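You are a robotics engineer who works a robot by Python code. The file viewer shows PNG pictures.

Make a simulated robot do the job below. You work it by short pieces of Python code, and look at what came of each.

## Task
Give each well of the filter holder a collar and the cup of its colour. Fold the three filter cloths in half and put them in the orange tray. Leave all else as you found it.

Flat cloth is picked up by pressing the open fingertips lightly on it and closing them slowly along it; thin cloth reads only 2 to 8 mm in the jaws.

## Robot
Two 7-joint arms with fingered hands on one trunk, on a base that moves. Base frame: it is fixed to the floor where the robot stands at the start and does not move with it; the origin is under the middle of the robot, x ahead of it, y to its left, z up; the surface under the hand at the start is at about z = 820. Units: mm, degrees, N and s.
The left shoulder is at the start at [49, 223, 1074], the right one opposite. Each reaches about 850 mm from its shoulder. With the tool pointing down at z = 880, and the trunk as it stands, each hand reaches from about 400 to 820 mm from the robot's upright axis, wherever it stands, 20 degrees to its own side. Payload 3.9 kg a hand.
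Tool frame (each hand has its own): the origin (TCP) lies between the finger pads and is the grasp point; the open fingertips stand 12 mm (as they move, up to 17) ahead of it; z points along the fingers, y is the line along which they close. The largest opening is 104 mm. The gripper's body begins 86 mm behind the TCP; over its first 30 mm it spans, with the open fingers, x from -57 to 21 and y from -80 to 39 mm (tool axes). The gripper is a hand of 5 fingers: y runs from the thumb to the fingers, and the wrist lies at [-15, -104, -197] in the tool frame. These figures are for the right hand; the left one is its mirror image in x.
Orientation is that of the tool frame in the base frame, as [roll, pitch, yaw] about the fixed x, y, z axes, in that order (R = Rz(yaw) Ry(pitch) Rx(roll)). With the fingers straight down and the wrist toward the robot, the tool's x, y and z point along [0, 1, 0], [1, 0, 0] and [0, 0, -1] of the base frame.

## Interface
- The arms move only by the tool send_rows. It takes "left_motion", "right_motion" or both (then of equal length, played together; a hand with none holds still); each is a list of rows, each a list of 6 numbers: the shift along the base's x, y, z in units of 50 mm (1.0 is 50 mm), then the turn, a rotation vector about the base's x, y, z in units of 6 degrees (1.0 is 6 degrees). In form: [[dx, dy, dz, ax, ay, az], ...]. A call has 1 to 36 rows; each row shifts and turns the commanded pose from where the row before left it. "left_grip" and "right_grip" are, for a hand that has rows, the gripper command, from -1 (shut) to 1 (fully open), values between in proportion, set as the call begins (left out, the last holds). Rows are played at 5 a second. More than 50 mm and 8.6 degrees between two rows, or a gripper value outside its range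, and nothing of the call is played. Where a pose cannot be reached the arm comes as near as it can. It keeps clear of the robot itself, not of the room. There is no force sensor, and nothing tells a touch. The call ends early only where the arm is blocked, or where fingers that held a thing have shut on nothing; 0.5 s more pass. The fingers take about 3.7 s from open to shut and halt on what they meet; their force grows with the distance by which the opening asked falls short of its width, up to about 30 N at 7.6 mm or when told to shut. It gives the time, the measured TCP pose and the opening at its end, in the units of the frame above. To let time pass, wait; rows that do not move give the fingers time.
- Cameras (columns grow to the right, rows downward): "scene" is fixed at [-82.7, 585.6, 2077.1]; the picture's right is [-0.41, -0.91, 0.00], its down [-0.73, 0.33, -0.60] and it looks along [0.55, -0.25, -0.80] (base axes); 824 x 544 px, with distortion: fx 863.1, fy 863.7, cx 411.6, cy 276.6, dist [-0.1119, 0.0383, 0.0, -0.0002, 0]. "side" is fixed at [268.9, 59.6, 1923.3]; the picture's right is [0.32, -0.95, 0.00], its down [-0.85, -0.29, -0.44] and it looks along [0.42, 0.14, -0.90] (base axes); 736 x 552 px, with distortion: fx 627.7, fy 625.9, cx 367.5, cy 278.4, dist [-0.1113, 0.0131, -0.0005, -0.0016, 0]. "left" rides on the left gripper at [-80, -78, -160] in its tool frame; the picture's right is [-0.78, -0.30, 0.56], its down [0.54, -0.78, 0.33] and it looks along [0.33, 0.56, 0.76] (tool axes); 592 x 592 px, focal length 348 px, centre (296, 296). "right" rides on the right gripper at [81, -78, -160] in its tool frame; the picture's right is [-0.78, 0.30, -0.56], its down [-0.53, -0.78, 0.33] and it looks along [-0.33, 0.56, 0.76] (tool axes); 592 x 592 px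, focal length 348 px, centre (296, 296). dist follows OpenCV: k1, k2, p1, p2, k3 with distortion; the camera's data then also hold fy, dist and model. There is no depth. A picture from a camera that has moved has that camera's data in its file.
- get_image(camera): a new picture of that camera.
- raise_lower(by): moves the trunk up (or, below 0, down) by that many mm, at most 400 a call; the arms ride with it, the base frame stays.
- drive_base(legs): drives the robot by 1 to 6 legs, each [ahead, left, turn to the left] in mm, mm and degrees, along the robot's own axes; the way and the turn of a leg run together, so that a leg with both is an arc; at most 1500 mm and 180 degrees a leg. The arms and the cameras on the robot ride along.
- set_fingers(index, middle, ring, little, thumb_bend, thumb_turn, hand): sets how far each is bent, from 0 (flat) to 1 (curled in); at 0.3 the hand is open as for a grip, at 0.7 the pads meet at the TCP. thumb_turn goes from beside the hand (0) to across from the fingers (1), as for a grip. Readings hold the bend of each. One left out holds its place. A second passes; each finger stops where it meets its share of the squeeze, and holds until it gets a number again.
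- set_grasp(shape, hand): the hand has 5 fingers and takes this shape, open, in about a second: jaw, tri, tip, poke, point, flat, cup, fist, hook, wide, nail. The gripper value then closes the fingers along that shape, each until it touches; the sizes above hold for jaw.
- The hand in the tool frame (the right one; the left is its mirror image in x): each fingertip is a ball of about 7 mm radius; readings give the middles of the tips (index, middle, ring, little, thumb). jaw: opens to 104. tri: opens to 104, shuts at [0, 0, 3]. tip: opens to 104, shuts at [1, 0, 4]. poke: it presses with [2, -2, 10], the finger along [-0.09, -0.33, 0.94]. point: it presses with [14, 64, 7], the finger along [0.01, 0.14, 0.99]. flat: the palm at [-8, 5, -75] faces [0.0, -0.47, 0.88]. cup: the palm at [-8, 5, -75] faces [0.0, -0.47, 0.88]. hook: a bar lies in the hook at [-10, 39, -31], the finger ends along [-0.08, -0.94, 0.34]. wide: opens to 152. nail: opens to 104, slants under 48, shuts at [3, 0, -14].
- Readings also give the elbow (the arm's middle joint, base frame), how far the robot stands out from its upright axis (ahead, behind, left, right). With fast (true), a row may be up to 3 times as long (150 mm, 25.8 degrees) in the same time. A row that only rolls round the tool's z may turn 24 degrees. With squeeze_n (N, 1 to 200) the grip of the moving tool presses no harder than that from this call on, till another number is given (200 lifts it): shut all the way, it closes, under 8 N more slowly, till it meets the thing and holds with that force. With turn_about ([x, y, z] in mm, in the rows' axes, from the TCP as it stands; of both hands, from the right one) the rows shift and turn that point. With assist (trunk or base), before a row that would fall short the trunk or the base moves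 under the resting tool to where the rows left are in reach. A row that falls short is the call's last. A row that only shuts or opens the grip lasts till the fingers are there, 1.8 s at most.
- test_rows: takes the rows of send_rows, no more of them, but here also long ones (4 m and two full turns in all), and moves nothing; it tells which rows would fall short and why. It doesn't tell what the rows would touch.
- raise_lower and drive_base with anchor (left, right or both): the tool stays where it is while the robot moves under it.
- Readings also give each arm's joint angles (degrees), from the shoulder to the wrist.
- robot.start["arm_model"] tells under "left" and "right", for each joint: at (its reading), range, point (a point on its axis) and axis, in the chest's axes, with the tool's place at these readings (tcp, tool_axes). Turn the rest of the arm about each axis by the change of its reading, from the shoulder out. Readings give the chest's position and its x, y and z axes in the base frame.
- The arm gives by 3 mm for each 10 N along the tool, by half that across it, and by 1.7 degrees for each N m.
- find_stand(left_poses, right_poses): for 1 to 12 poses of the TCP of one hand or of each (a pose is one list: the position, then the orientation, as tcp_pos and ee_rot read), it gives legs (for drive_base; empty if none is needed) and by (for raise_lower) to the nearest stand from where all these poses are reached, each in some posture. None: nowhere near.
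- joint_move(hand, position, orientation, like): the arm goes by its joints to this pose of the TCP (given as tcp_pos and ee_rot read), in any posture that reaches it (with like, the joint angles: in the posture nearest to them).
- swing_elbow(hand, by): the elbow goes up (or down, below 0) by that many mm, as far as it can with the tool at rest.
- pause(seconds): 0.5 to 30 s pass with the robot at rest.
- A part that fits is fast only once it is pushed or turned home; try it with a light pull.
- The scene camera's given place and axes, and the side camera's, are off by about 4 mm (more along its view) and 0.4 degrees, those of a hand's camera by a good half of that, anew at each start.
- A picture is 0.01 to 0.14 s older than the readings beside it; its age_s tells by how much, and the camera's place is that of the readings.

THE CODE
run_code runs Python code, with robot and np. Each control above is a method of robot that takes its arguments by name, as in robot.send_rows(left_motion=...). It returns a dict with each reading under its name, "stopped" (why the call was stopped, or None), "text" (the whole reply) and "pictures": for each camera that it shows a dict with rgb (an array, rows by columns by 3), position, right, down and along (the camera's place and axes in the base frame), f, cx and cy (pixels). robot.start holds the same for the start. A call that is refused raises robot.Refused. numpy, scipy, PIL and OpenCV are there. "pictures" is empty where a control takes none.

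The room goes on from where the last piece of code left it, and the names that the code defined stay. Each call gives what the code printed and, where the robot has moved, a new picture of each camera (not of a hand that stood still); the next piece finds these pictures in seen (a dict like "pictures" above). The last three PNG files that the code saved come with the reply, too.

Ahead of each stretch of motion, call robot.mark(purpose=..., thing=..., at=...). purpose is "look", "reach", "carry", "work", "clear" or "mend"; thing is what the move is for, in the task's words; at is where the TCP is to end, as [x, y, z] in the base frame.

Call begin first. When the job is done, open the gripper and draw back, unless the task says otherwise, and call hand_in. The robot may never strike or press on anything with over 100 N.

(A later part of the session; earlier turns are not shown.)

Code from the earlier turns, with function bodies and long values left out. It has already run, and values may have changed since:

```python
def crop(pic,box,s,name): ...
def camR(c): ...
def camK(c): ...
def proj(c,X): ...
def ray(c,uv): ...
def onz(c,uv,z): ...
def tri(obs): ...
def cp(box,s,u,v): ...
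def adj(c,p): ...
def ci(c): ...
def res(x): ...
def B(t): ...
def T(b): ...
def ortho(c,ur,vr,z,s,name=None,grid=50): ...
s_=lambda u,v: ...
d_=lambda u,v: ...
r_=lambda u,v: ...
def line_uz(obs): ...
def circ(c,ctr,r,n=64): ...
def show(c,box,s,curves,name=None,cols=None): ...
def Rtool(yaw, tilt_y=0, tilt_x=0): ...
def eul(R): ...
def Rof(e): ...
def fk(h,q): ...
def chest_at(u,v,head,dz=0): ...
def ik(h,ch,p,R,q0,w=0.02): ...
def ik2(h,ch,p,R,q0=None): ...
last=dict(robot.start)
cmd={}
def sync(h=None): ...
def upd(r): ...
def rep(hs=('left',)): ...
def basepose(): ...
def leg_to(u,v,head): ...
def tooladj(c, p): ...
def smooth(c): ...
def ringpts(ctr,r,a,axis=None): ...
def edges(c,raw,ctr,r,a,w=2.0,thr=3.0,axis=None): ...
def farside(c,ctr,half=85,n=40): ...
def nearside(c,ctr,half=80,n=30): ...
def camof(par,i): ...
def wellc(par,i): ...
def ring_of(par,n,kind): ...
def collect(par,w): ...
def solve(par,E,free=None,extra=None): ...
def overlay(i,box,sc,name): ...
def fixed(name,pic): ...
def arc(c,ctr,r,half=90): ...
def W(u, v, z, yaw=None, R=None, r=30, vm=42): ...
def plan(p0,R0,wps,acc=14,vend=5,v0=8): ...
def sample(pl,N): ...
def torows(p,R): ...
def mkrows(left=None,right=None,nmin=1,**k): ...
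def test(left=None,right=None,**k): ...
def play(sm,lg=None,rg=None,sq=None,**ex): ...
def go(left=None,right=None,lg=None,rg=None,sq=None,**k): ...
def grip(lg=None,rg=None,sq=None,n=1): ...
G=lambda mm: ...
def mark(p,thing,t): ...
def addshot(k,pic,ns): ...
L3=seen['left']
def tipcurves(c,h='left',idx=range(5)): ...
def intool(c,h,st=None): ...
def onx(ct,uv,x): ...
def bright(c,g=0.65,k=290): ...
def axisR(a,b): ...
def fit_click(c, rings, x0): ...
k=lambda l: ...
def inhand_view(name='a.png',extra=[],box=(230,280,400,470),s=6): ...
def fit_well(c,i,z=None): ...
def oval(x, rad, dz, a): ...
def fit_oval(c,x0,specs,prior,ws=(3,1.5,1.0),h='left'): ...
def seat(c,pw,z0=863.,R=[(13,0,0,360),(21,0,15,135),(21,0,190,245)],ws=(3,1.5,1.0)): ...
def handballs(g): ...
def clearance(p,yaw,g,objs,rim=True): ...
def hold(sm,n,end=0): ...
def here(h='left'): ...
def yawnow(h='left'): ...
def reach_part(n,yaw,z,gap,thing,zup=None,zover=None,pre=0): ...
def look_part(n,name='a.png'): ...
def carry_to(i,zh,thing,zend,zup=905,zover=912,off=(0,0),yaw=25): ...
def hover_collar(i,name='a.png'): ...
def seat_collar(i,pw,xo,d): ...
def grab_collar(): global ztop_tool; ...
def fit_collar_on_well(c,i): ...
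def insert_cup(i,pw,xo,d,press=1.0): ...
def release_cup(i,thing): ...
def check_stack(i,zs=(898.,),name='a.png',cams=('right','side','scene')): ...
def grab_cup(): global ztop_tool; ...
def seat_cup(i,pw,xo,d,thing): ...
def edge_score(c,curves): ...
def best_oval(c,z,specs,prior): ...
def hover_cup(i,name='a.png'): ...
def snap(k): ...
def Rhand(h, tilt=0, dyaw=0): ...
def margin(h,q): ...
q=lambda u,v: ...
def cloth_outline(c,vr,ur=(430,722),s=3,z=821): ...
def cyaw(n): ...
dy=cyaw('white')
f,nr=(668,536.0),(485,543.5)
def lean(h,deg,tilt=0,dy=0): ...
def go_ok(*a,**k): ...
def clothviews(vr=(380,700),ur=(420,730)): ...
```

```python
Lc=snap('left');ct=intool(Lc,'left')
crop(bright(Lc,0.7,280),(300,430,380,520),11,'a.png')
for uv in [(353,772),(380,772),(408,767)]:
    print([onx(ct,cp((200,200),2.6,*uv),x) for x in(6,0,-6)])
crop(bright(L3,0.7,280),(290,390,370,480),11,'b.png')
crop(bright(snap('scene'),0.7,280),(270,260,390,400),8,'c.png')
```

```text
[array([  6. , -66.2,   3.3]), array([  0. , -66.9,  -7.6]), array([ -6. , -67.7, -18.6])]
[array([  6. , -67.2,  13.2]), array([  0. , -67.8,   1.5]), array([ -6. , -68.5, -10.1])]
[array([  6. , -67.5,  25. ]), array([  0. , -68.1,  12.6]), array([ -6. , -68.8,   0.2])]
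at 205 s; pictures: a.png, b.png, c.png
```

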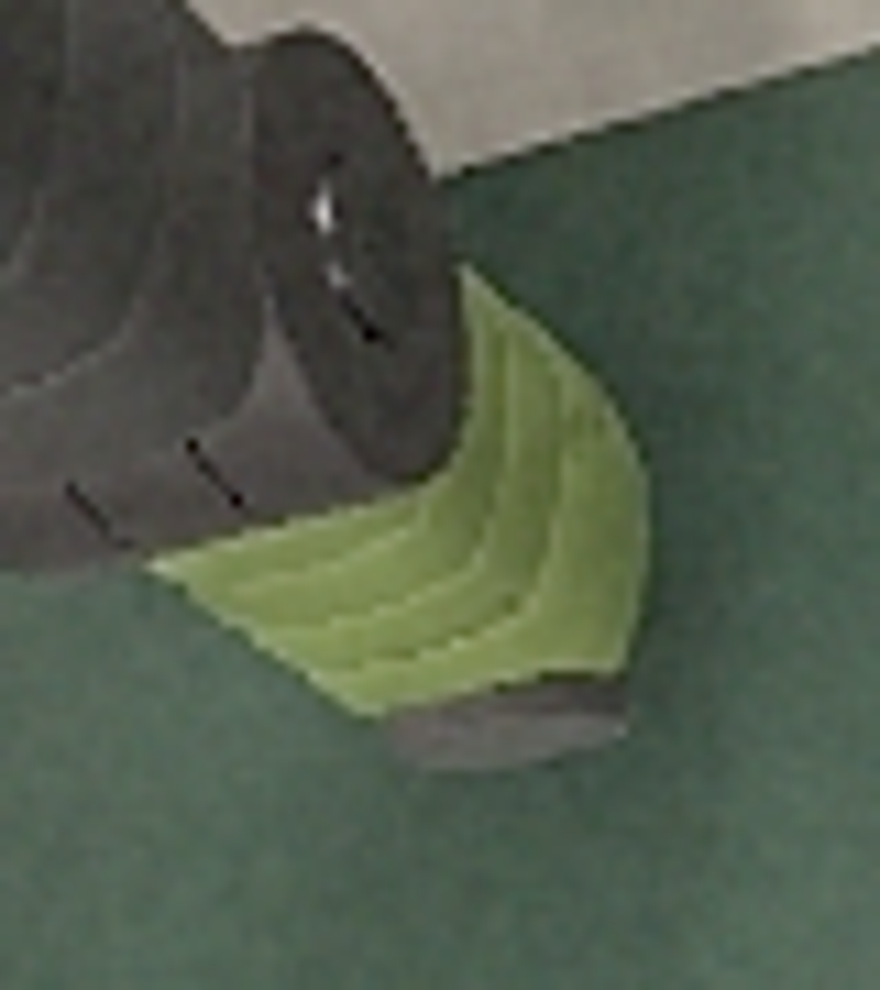

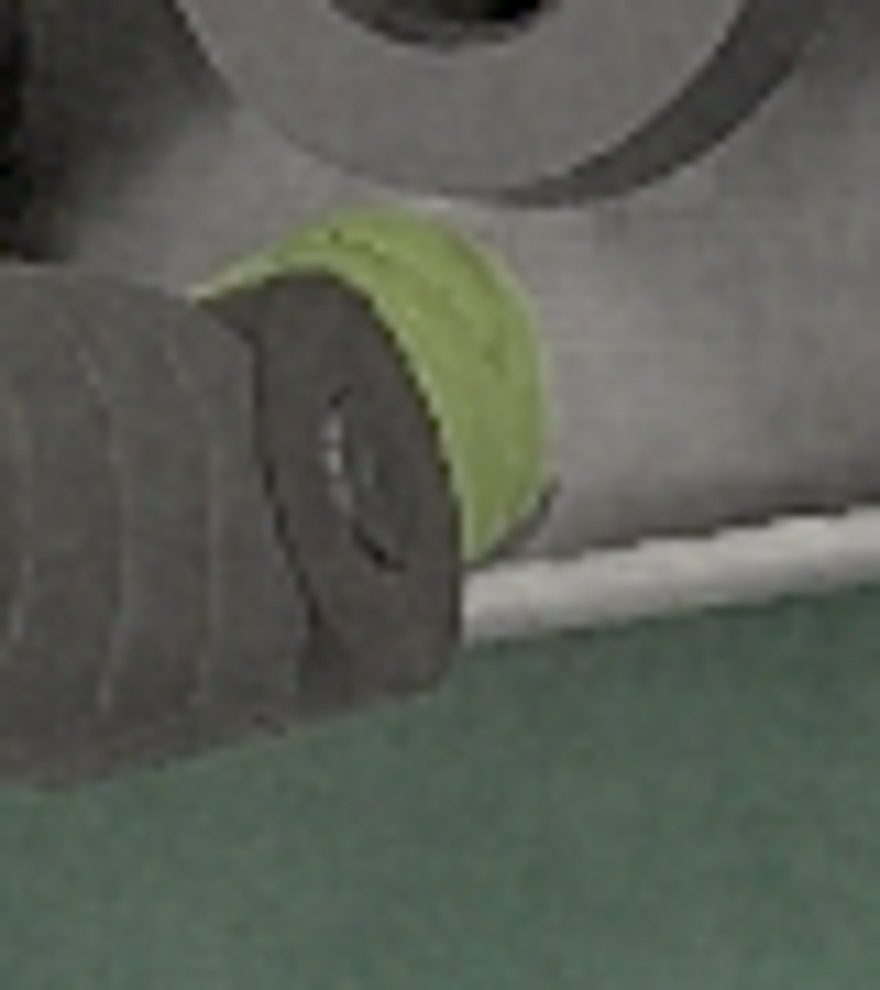

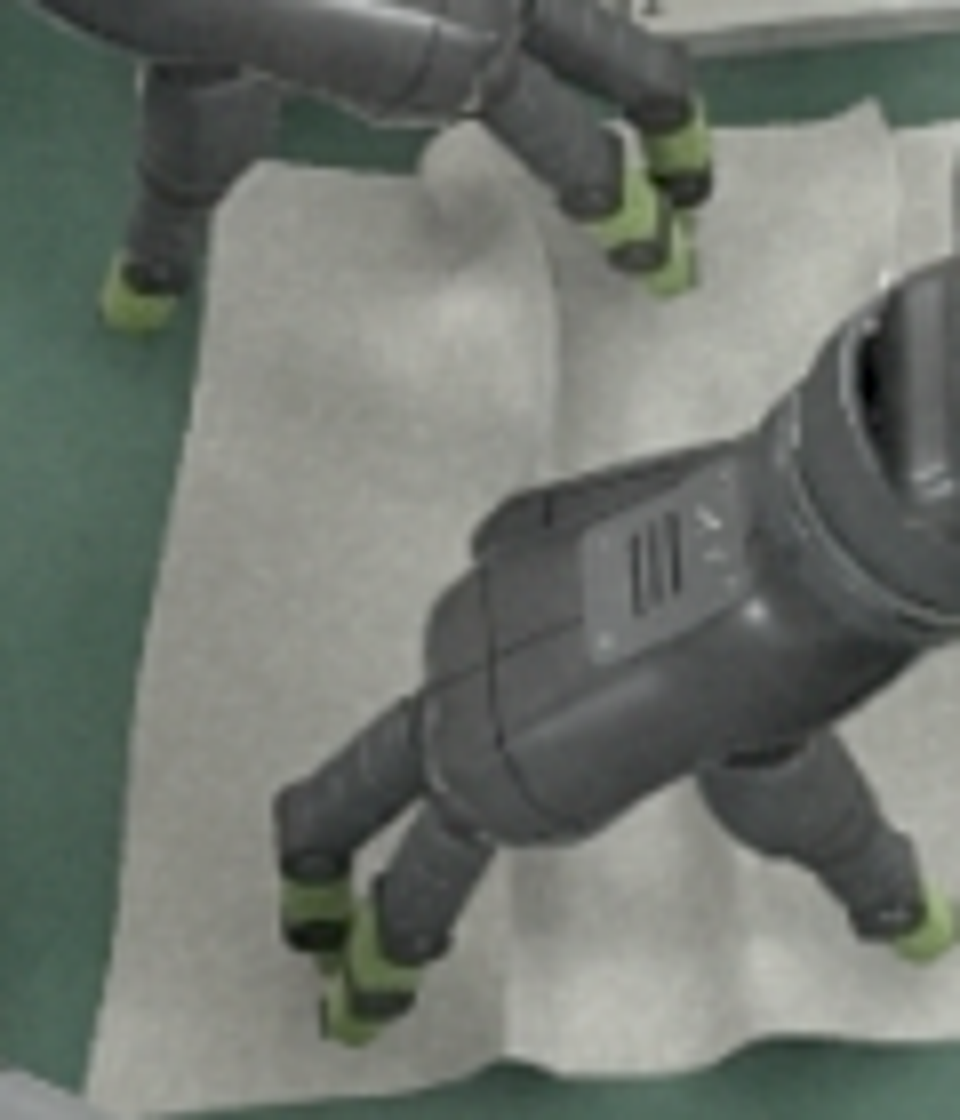

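```python
mark('mend','white filter cloth',[668,648,831])
go_ok(left=[W(666,580,848,vm=10,r=6),W(674,606,850,R=lean('left',0,0,dy),vm=5)],lg=G(8),nmin=17);rep()
go_ok(left=[W(674,606,838,vm=8,r=1),W(674,606,830.8,vm=4)],vend=2.5);rep();print(last['left_fingertips'])
go_ok(left=[W(668,648,830.8,vm=3.5)],vend=3,v0=3);rep()
clothviews()
```

```text
left t=209.4 tcp [673.7 606.4 851.3] cmd [674. 606. 850.] yaw -91.6 rot err [-0.2  0.1 -0. ] gap 7.9 q [ 90.  69. -83.  80. 122. -76. -73.] elbow [ 403.  808. 1057.]
left t=210.5 tcp [673.7 606.2 832.2] cmd [674.  606.  830.8] yaw -91.6 rot err [-0.2  0.1 -0. ] gap 7.9 q [ 87.  68. -83.  80. 122. -74. -75.] elbow [ 404.  807. 1051.]
[[-9.2, 11.5, 3.9], [9.0, 10.9, 3.7], [25.5, -6.5, -55.6], [35.9, -7.4, -61.1], [-0.5, -11.5, 2.9]]
left t=213.4 tcp [668.  647.6 832.2] cmd [668.  648.  830.8] yaw -91.6 rot err [-0.3  0.1 -0. ] gap 8.9 q [ 86.  71. -82.  77. 124. -78. -80.] elbow [ 389.  817. 1052.]
at 213 s; pictures: scene, left, side, c.png, a.png, b.png
```

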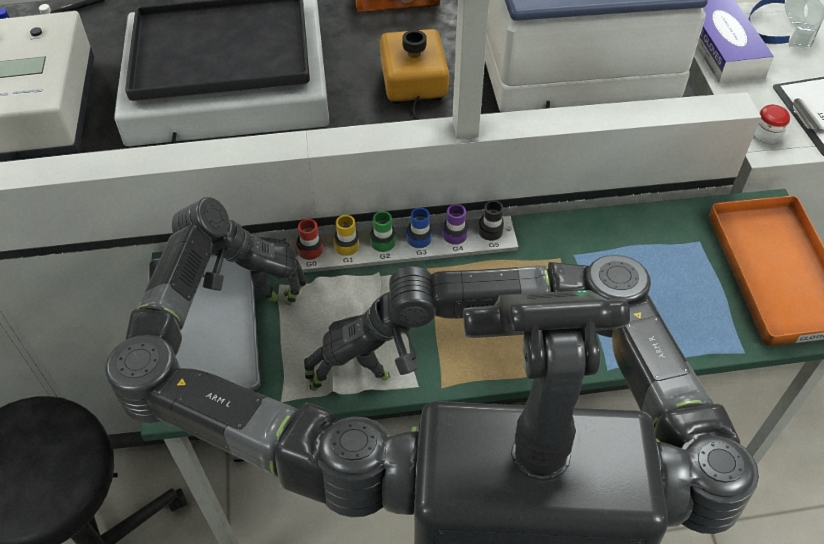

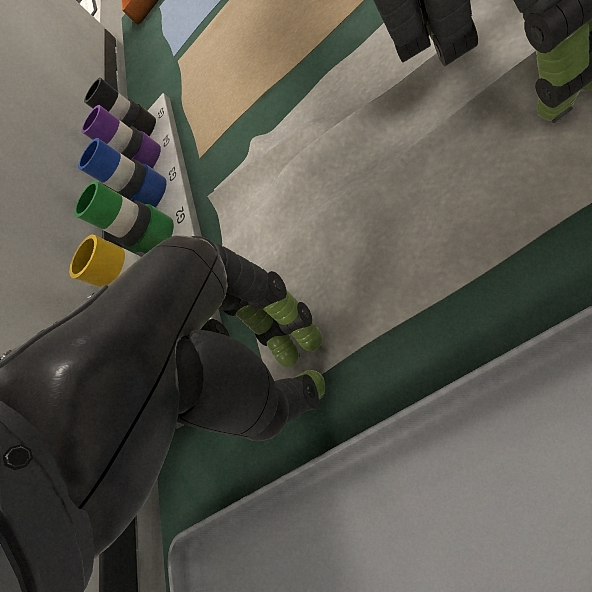

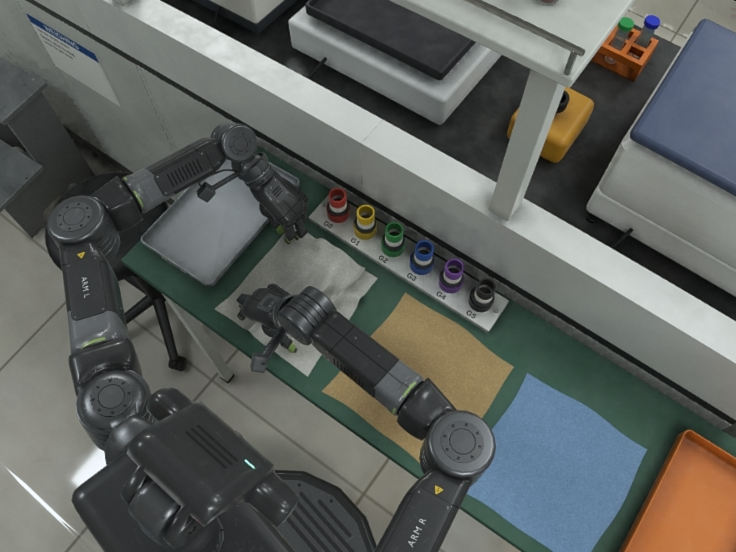

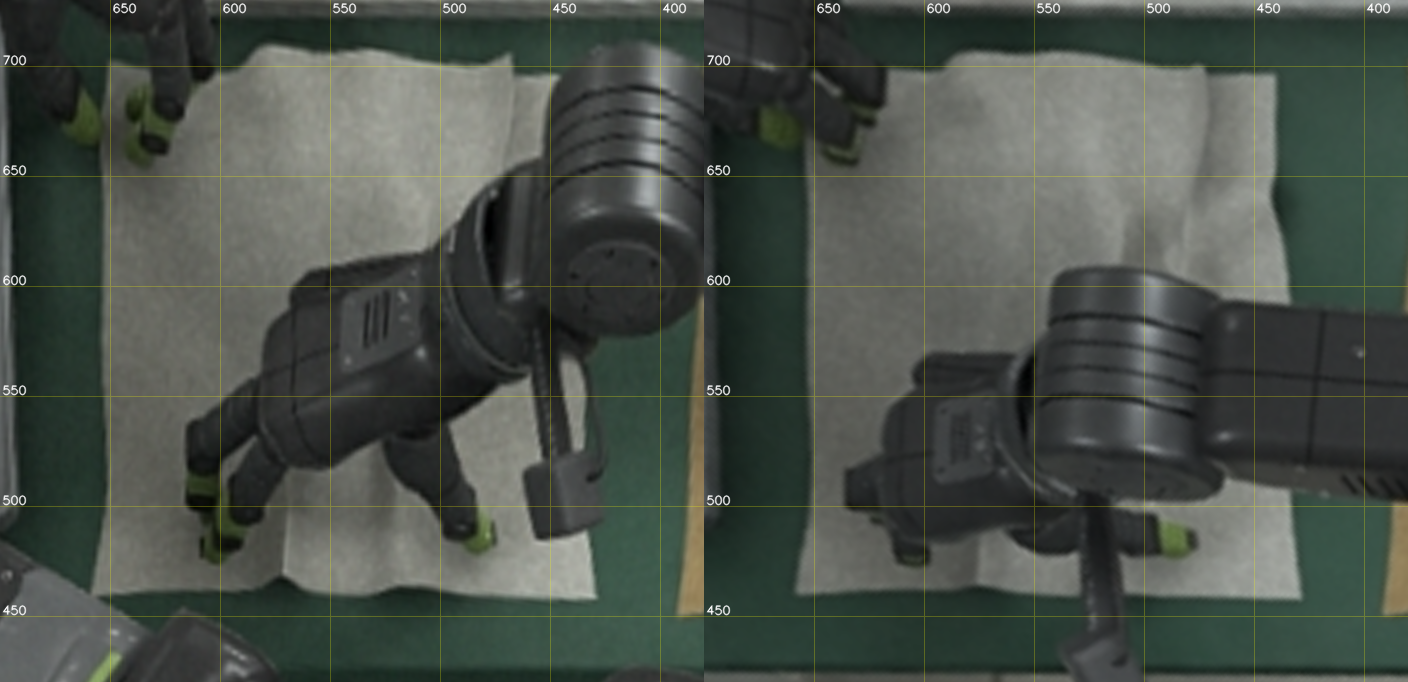

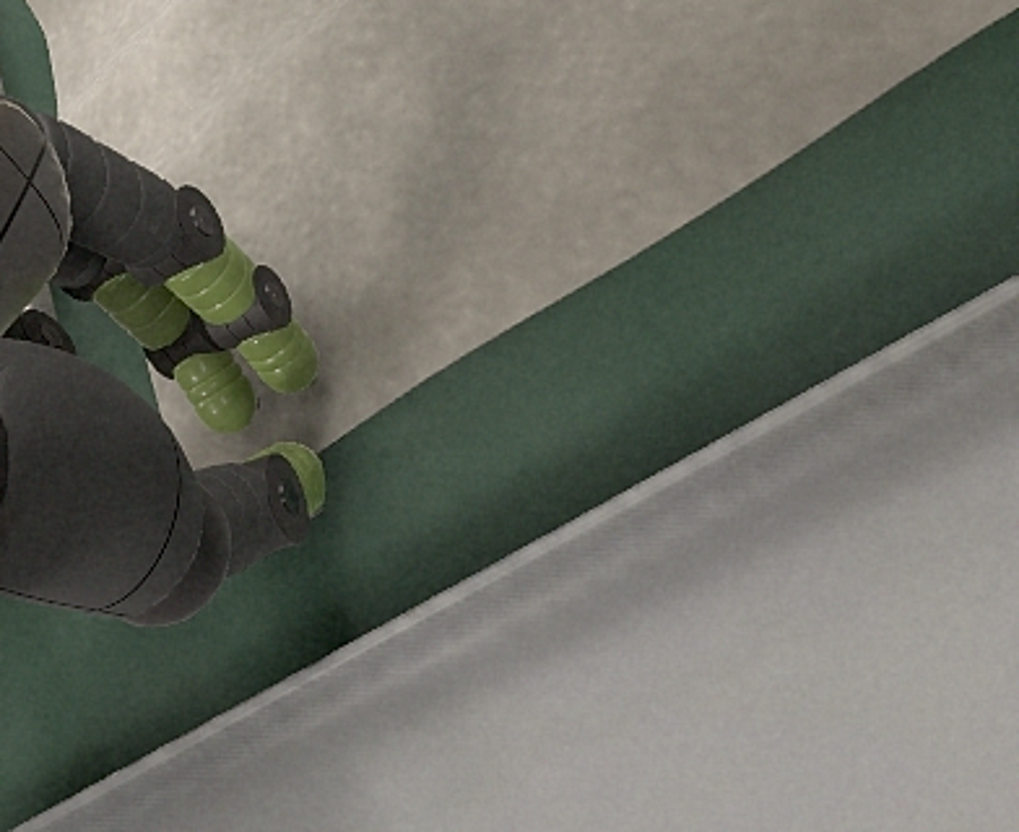

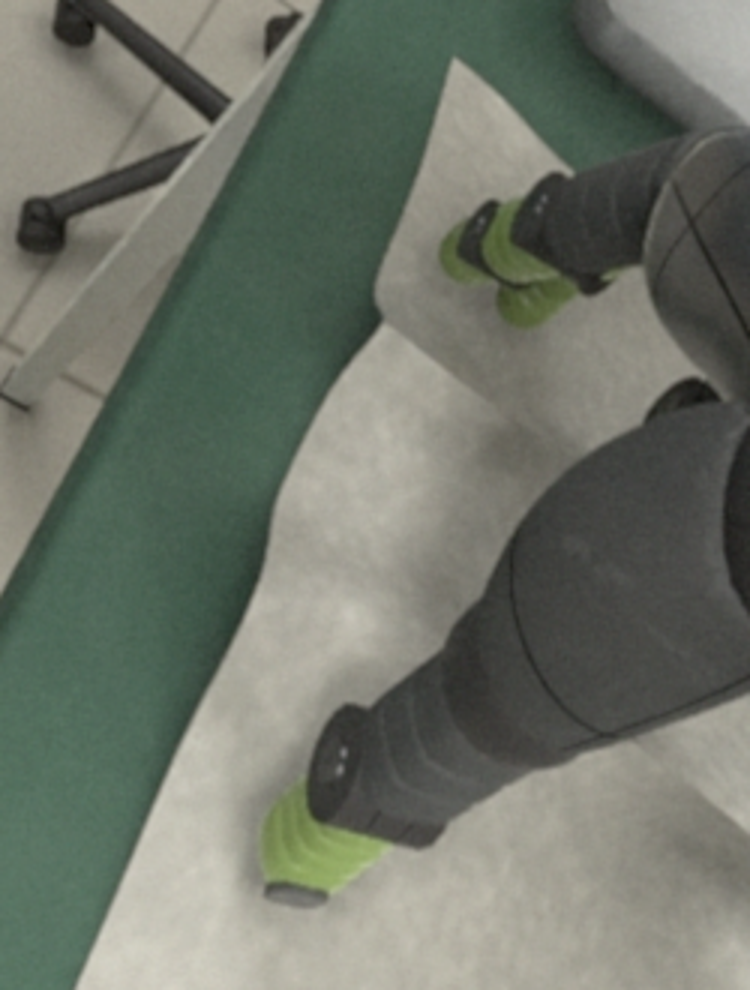

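```python
mark('mend','white filter cloth',[485,560,831])
go_ok(right=[W(485,544.5,831.5,R=lean('right',-2,0,dy),vm=6,r=0.5),W(485,561,831.5,vm=3)],vend=3,v0=5);rep(('right',))
clothviews()
```

```text
right t=215.5 tcp [484.4 559.7 834.2] cmd [485.  561.  831.5] yaw 88.2 rot err [ 0.3 -0.2 -0.2] gap 99.9 q [ 92. -17. -92.  78.  87. -54.  -5.] elbow [ 445.  160. 1043.]
at 216 s; pictures: scene, right, side, c.png, a.png, b.png
```

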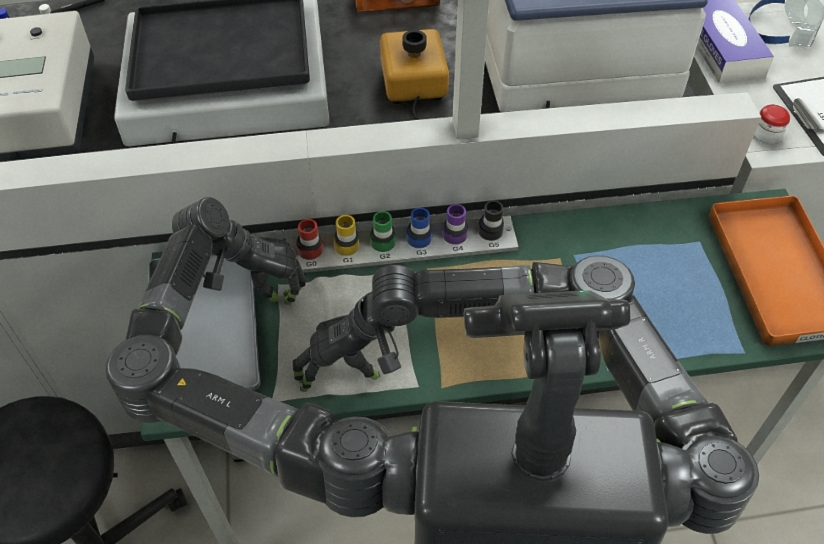

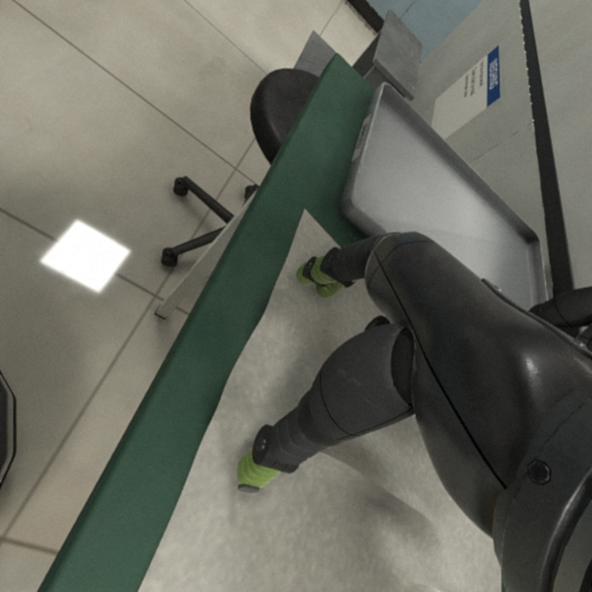

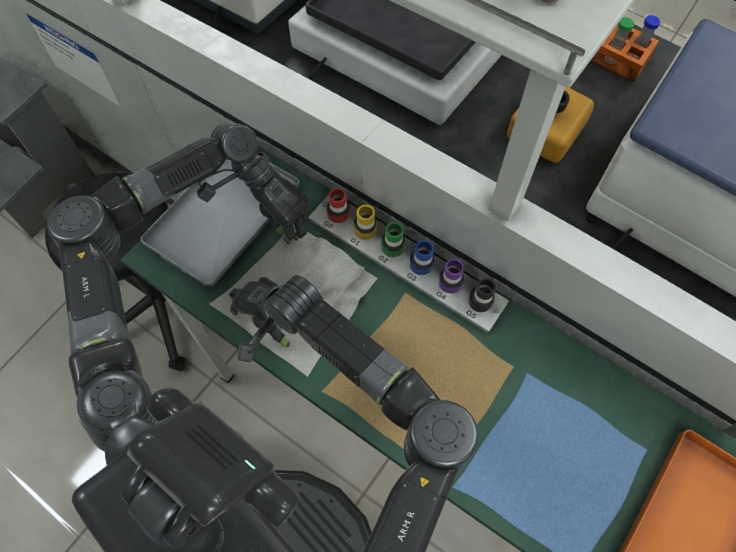

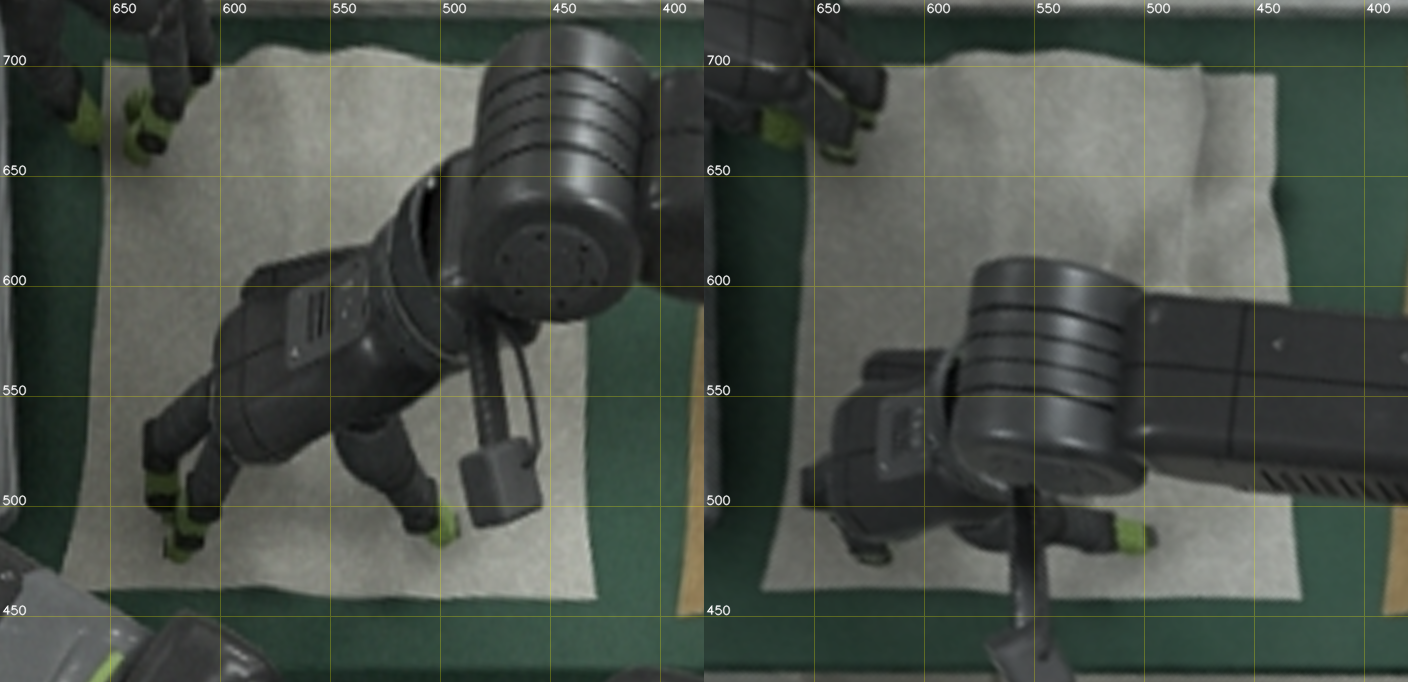

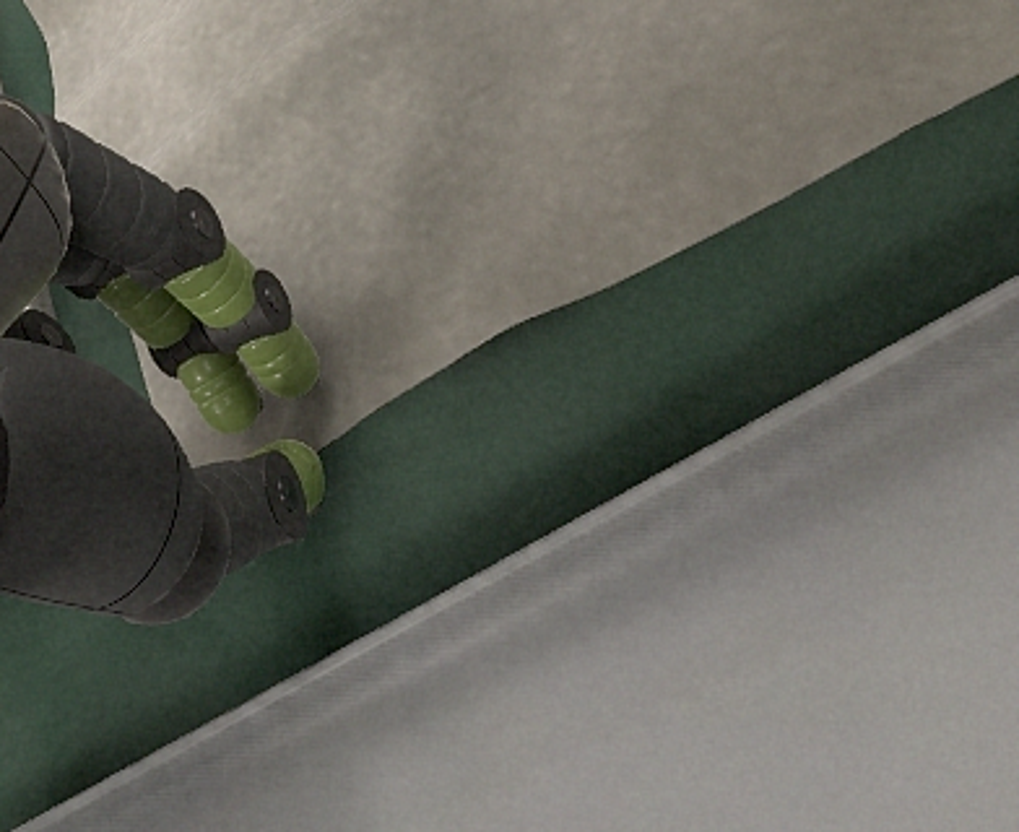

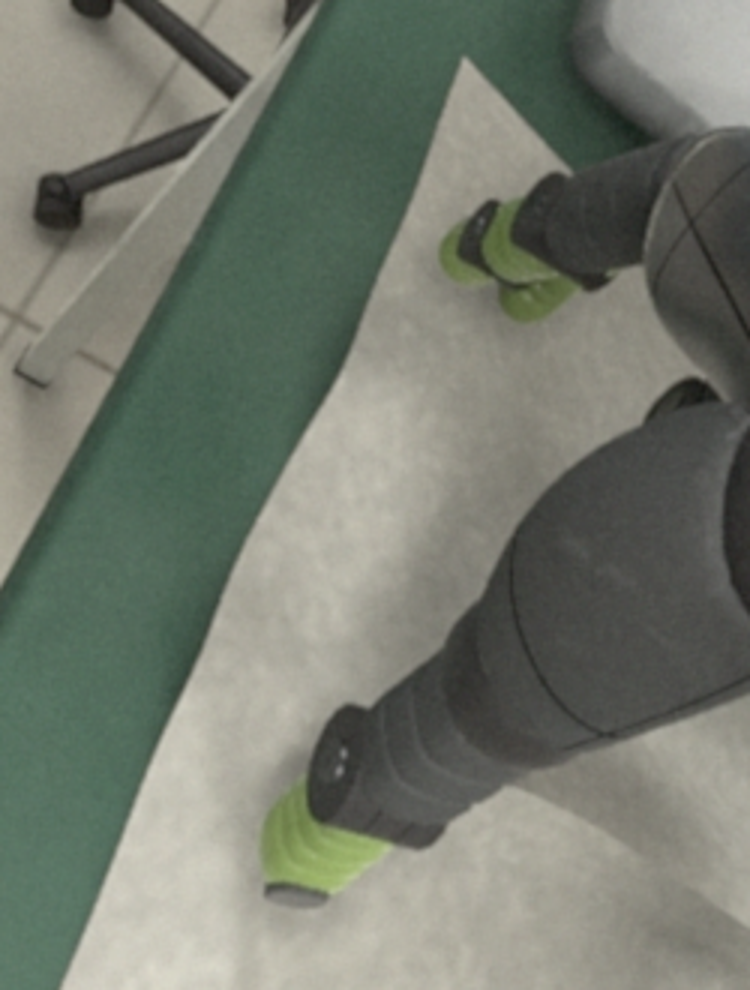

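```python
import time
rep(['left','right'])
clothviews()
```

```text
left t=215.5 tcp [668.1 647.5 832.1] cmd [668.  648.  830.8] yaw -91.6 rot err [-0.2  0.1 -0. ] gap 8.0 q [ 86.  71. -82.  77. 124. -78. -80.] elbow [ 389.  817. 1052.]
right t=215.5 tcp [484.4 559.7 834.2] cmd [485.  561.  831.5] yaw 88.2 rot err [ 0.3 -0.2 -0.2] gap 99.9 q [ 92. -17. -92.  78.  87. -54.  -5.] elbow [ 445.  160. 1043.]
at 216 s; pictures: c.png, a.png, b.png
```

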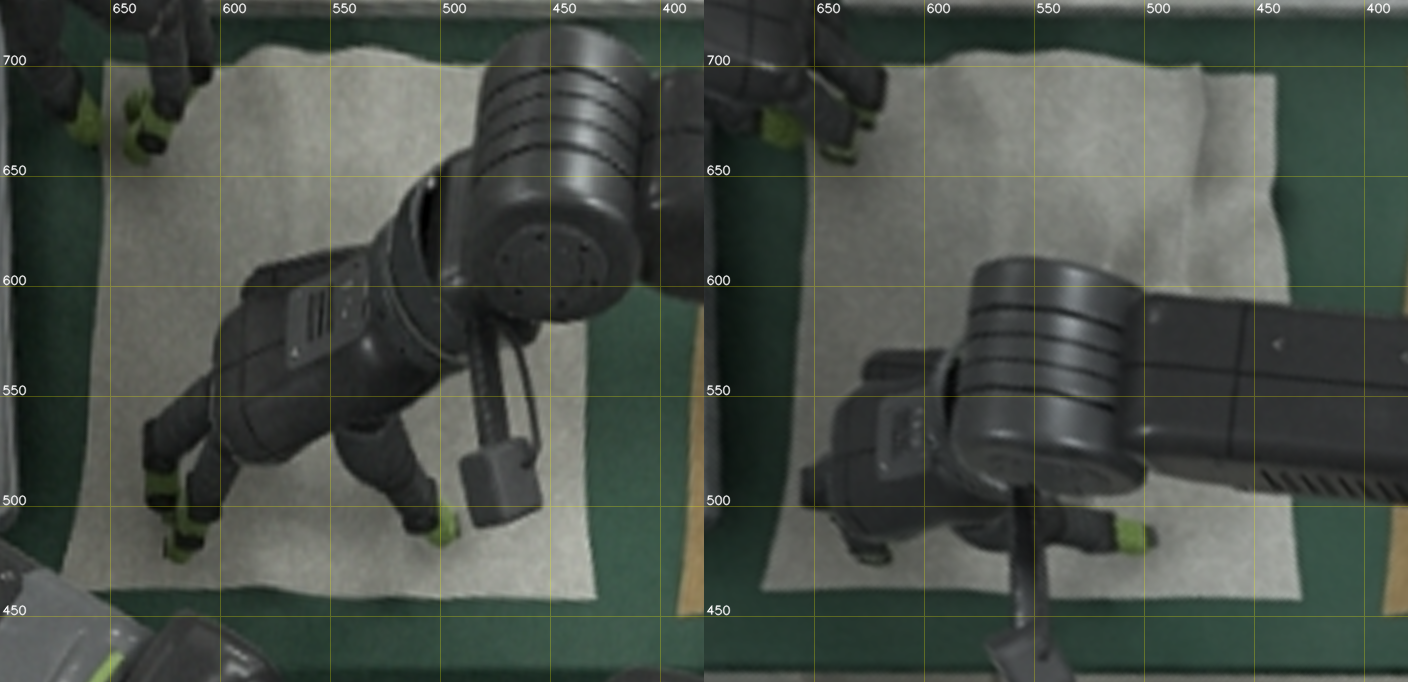

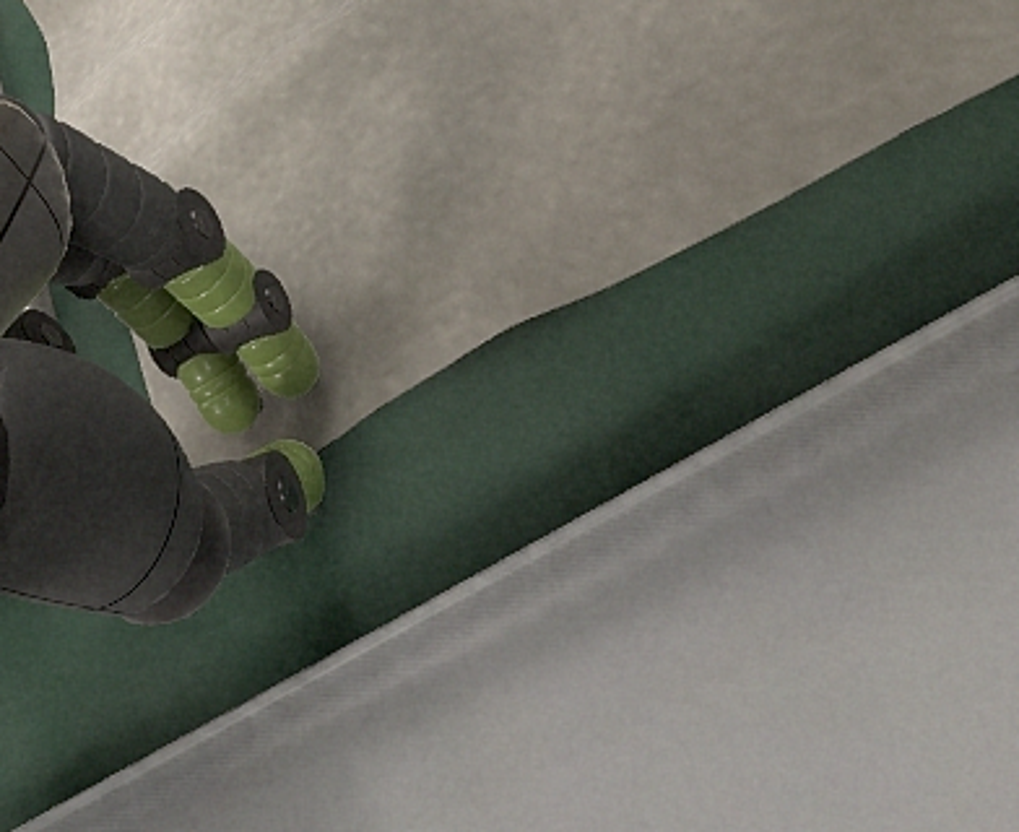

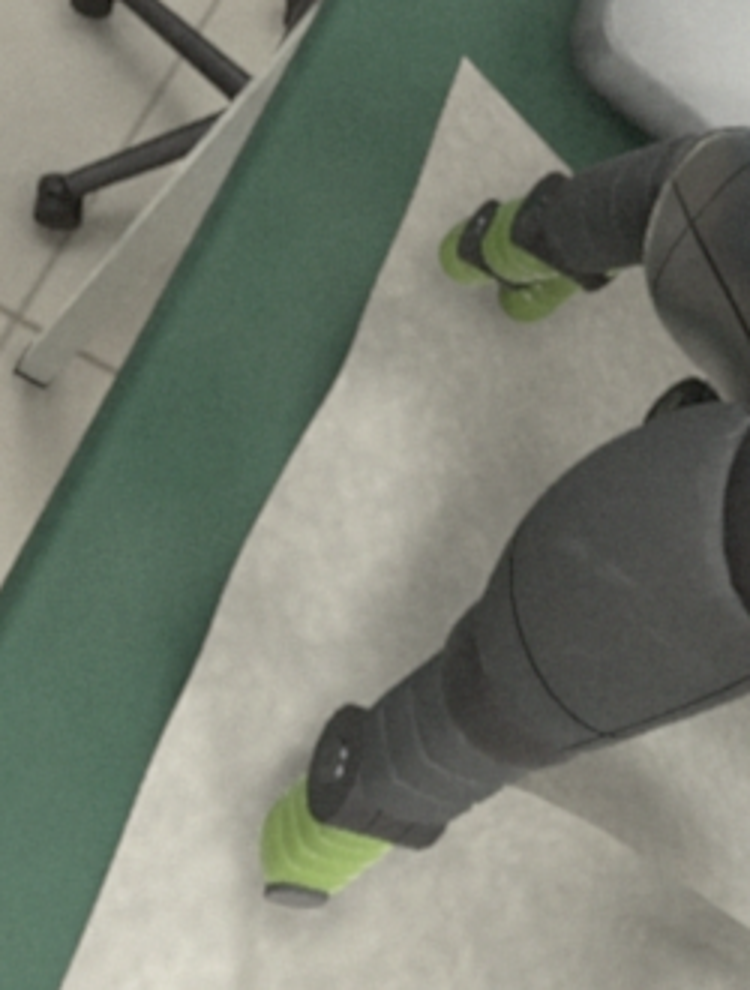

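```python
dy=-2.5
RL=lean('left',1.0,0,dy); RR=lean('right',1.0,0,dy)
mark('reach','white filter cloth',[668,532,831])
go(left=[W(668,646,850,R=cmd['left'][1])],right=[W(486,560,846,R=cmd['right'][1])])
L=[W(668,545,852,R=RL,r=15,vm=22),W(668,532,845,R=RL,r=6,vm=10),W(668,532,835,R=RL,vm=6)]
Rr=[W(488,551,846,R=RR,r=5,vm=5),W(488,551,835,R=RR,vm=4)]
go(left=L,right=Rr,lg=G(78),rg=G(78),sq=7,nmin=14)
rep(['left','right'])
print({k:last[k] for k in last if 'tip' in k})
clothviews()
```

```text
left t=219.6 tcp [668.3 532.  835.8] cmd [668. 532. 835.] yaw -92.6 rot err [ 0.2 -0.2 -0.1] gap 78.8 q [ 88.  64. -84.  87. 120. -69. -66.] elbow [ 424.  791. 1050.]
right t=219.6 tcp [486.9 550.7 835.2] cmd [488. 551. 835.] yaw 87.5 rot err [-0.2  0.2  0. ] gap 79.1 q [ 92. -14. -92.  82.  86. -51.  -4.] elbow [ 447.  142. 1041.]
{'left_fingertips': [[-9.3, 45.6, 4.3], [9.2, 46.3, 4.2], [25.5, -6.5, -55.6], [35.9, -7.4, -61.1], [0.0, -46.9, 3.1]], 'right_fingertips': [[8.9, 45.4, 3.9], [-8.8, 46.1, 4.3], [-24.7, -7.3, -55.1], [-36.5, -8.1, -62.2], [-0.1, -46.6, 2.5]]}
at 220 s; pictures: scene, right, left, side, c.png, a.png, b.png
```

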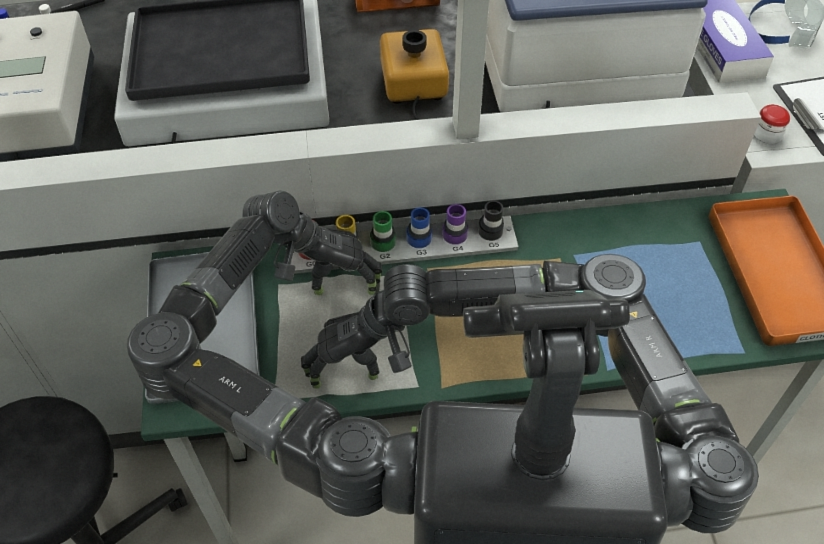

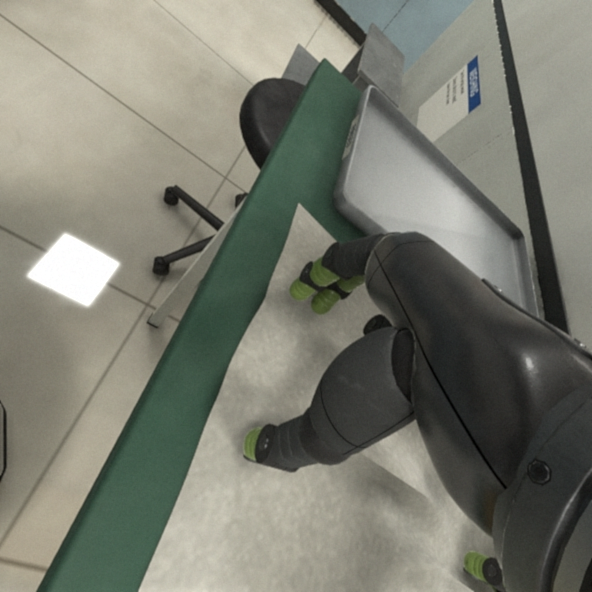

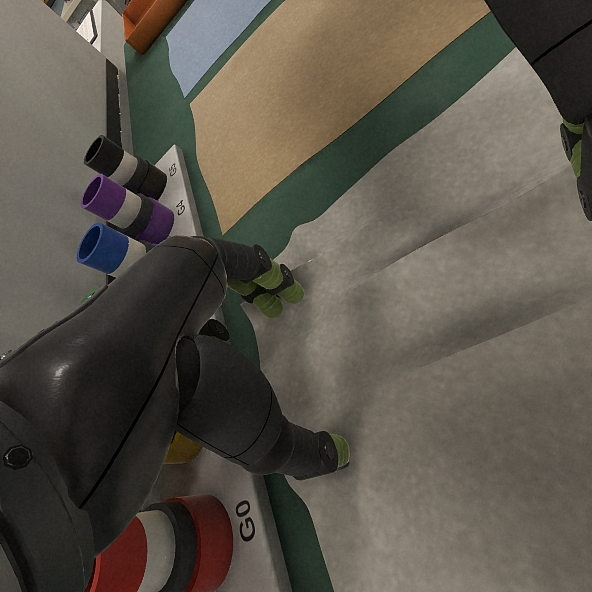

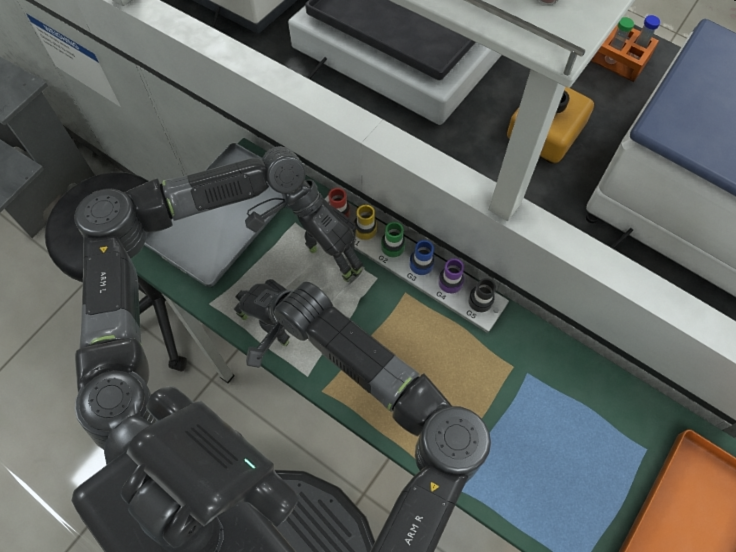

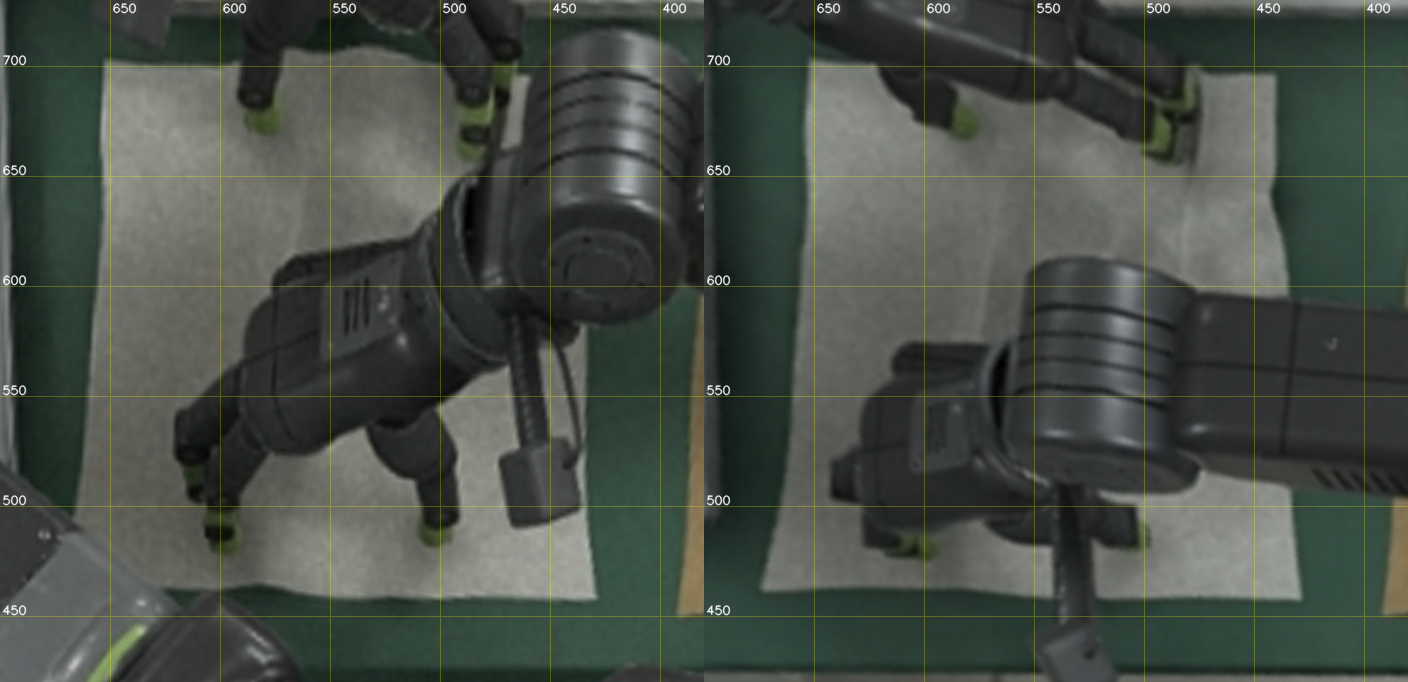

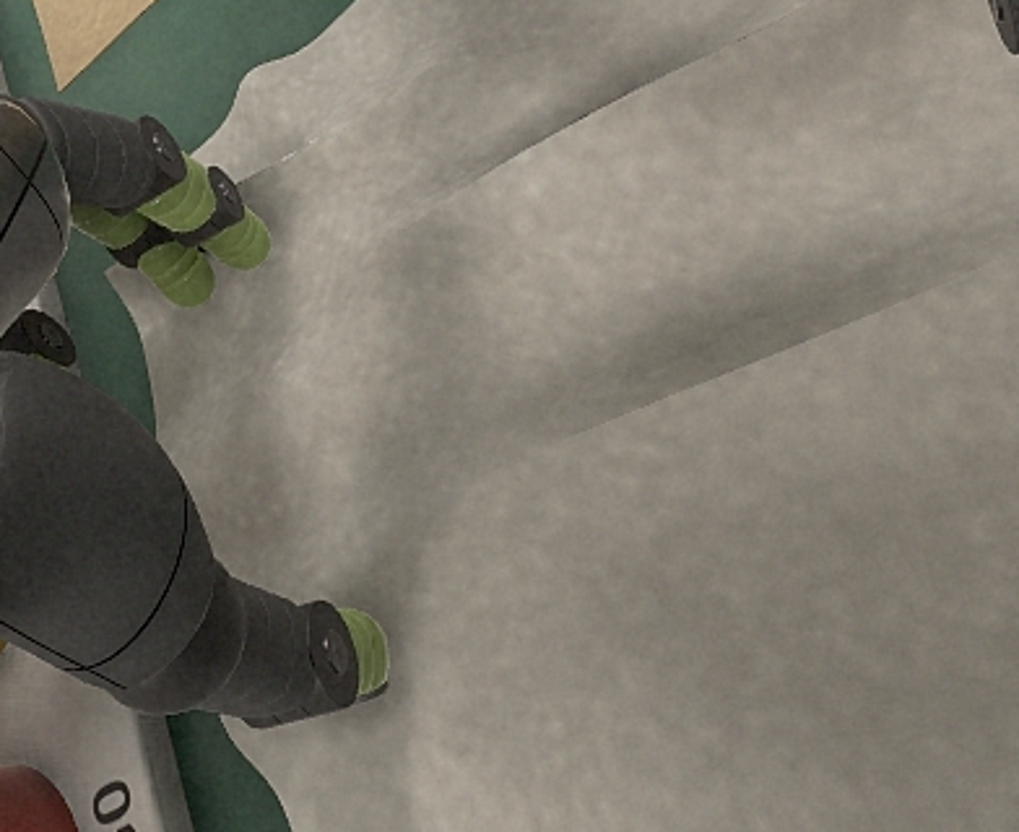

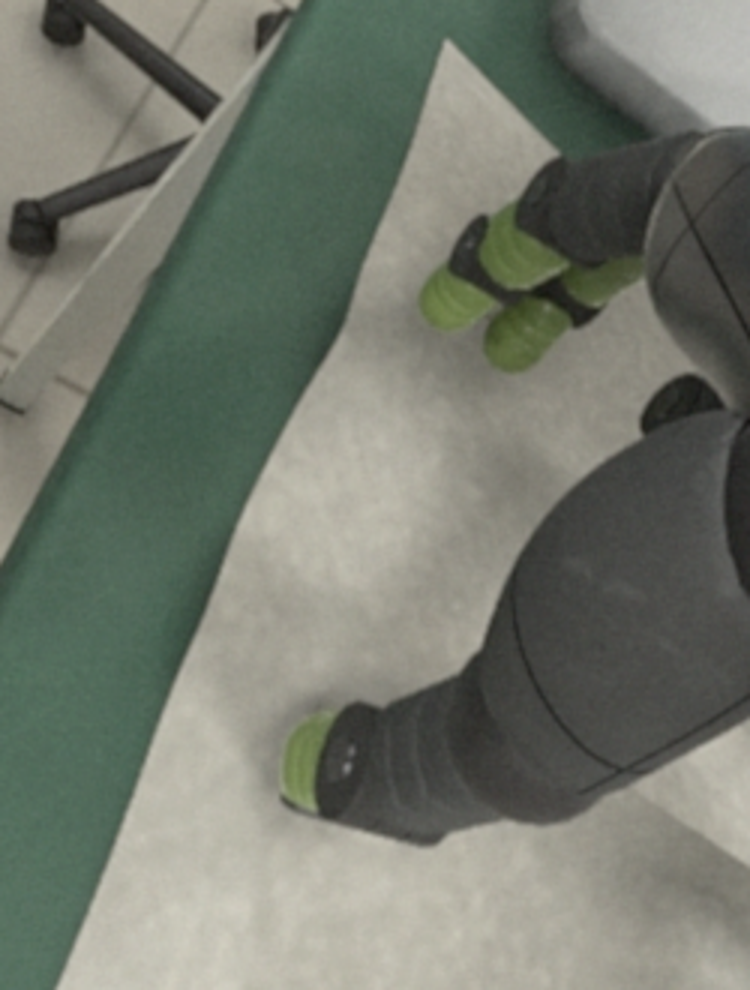

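```python
RL=lean('left',1.6,0,dy); RR=lean('right',1.6,0,dy)
mark('reach','white filter cloth',[668,532,830])
go(left=[W(668,532,830.0,R=RL,vm=3)],right=[W(488,551,830.0,R=RR,vm=3)],nmin=2)
rep(['left','right'])
grip(lg=G(45),rg=G(45),sq=7,n=2)
rep(['left','right'])
print({k:last[k] for k in last if 'tip' in k})
clothviews()
```

```text
left t=220.5 tcp [667.8 531.5 832.1] cmd [668. 532. 830.] yaw -92.6 rot err [ 0.1 -0.1 -0.1] gap 78.7 q [ 88.  64. -84.  86. 120. -68. -66.] elbow [ 424.  791. 1048.]
right t=220.5 tcp [486.5 551.  832.3] cmd [488. 551. 830.] yaw 87.5 rot err [-0.4  0.3  0. ] gap 79.1 q [ 91. -14. -92.  82.  86. -51.  -4.] elbow [ 447.  141. 1038.]
left t=222.5 tcp [667.9 531.3 832.9] cmd [668. 532. 830.] yaw -92.6 rot err [ 0.  -0.2 -0.1] gap 43.5 q [ 88.  64. -84.  86. 120. -68. -67.] elbow [ 424.  791. 1048.]
right t=222.5 tcp [486.9 549.7 832.9] cmd [488. 551. 830.] yaw 87.5 rot err [-0.6  0.3  0. ] gap 38.1 q [ 91. -14. -92.  82.  86. -51.  -4.] elbow [ 447.  141. 1038.]
{'left_fingertips': [[-8.8, 29.1, 3.5], [8.7, 29.0, 4.7], [24.3, -6.9, -55.6], [36.0, -7.2, -62.4], [0.3, -30.0, 2.2]], 'right_fingertips': [[9.3, 23.4, 3.7], [-9.1, 22.8, 2.3], [-25.5, -5.5, -62.7], [-37.3, -5.5, -67.8], [0.1, -29.9, 2.9]]}
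at 223 s; pictures: scene, right, left, side, c.png, a.png, b.png
```

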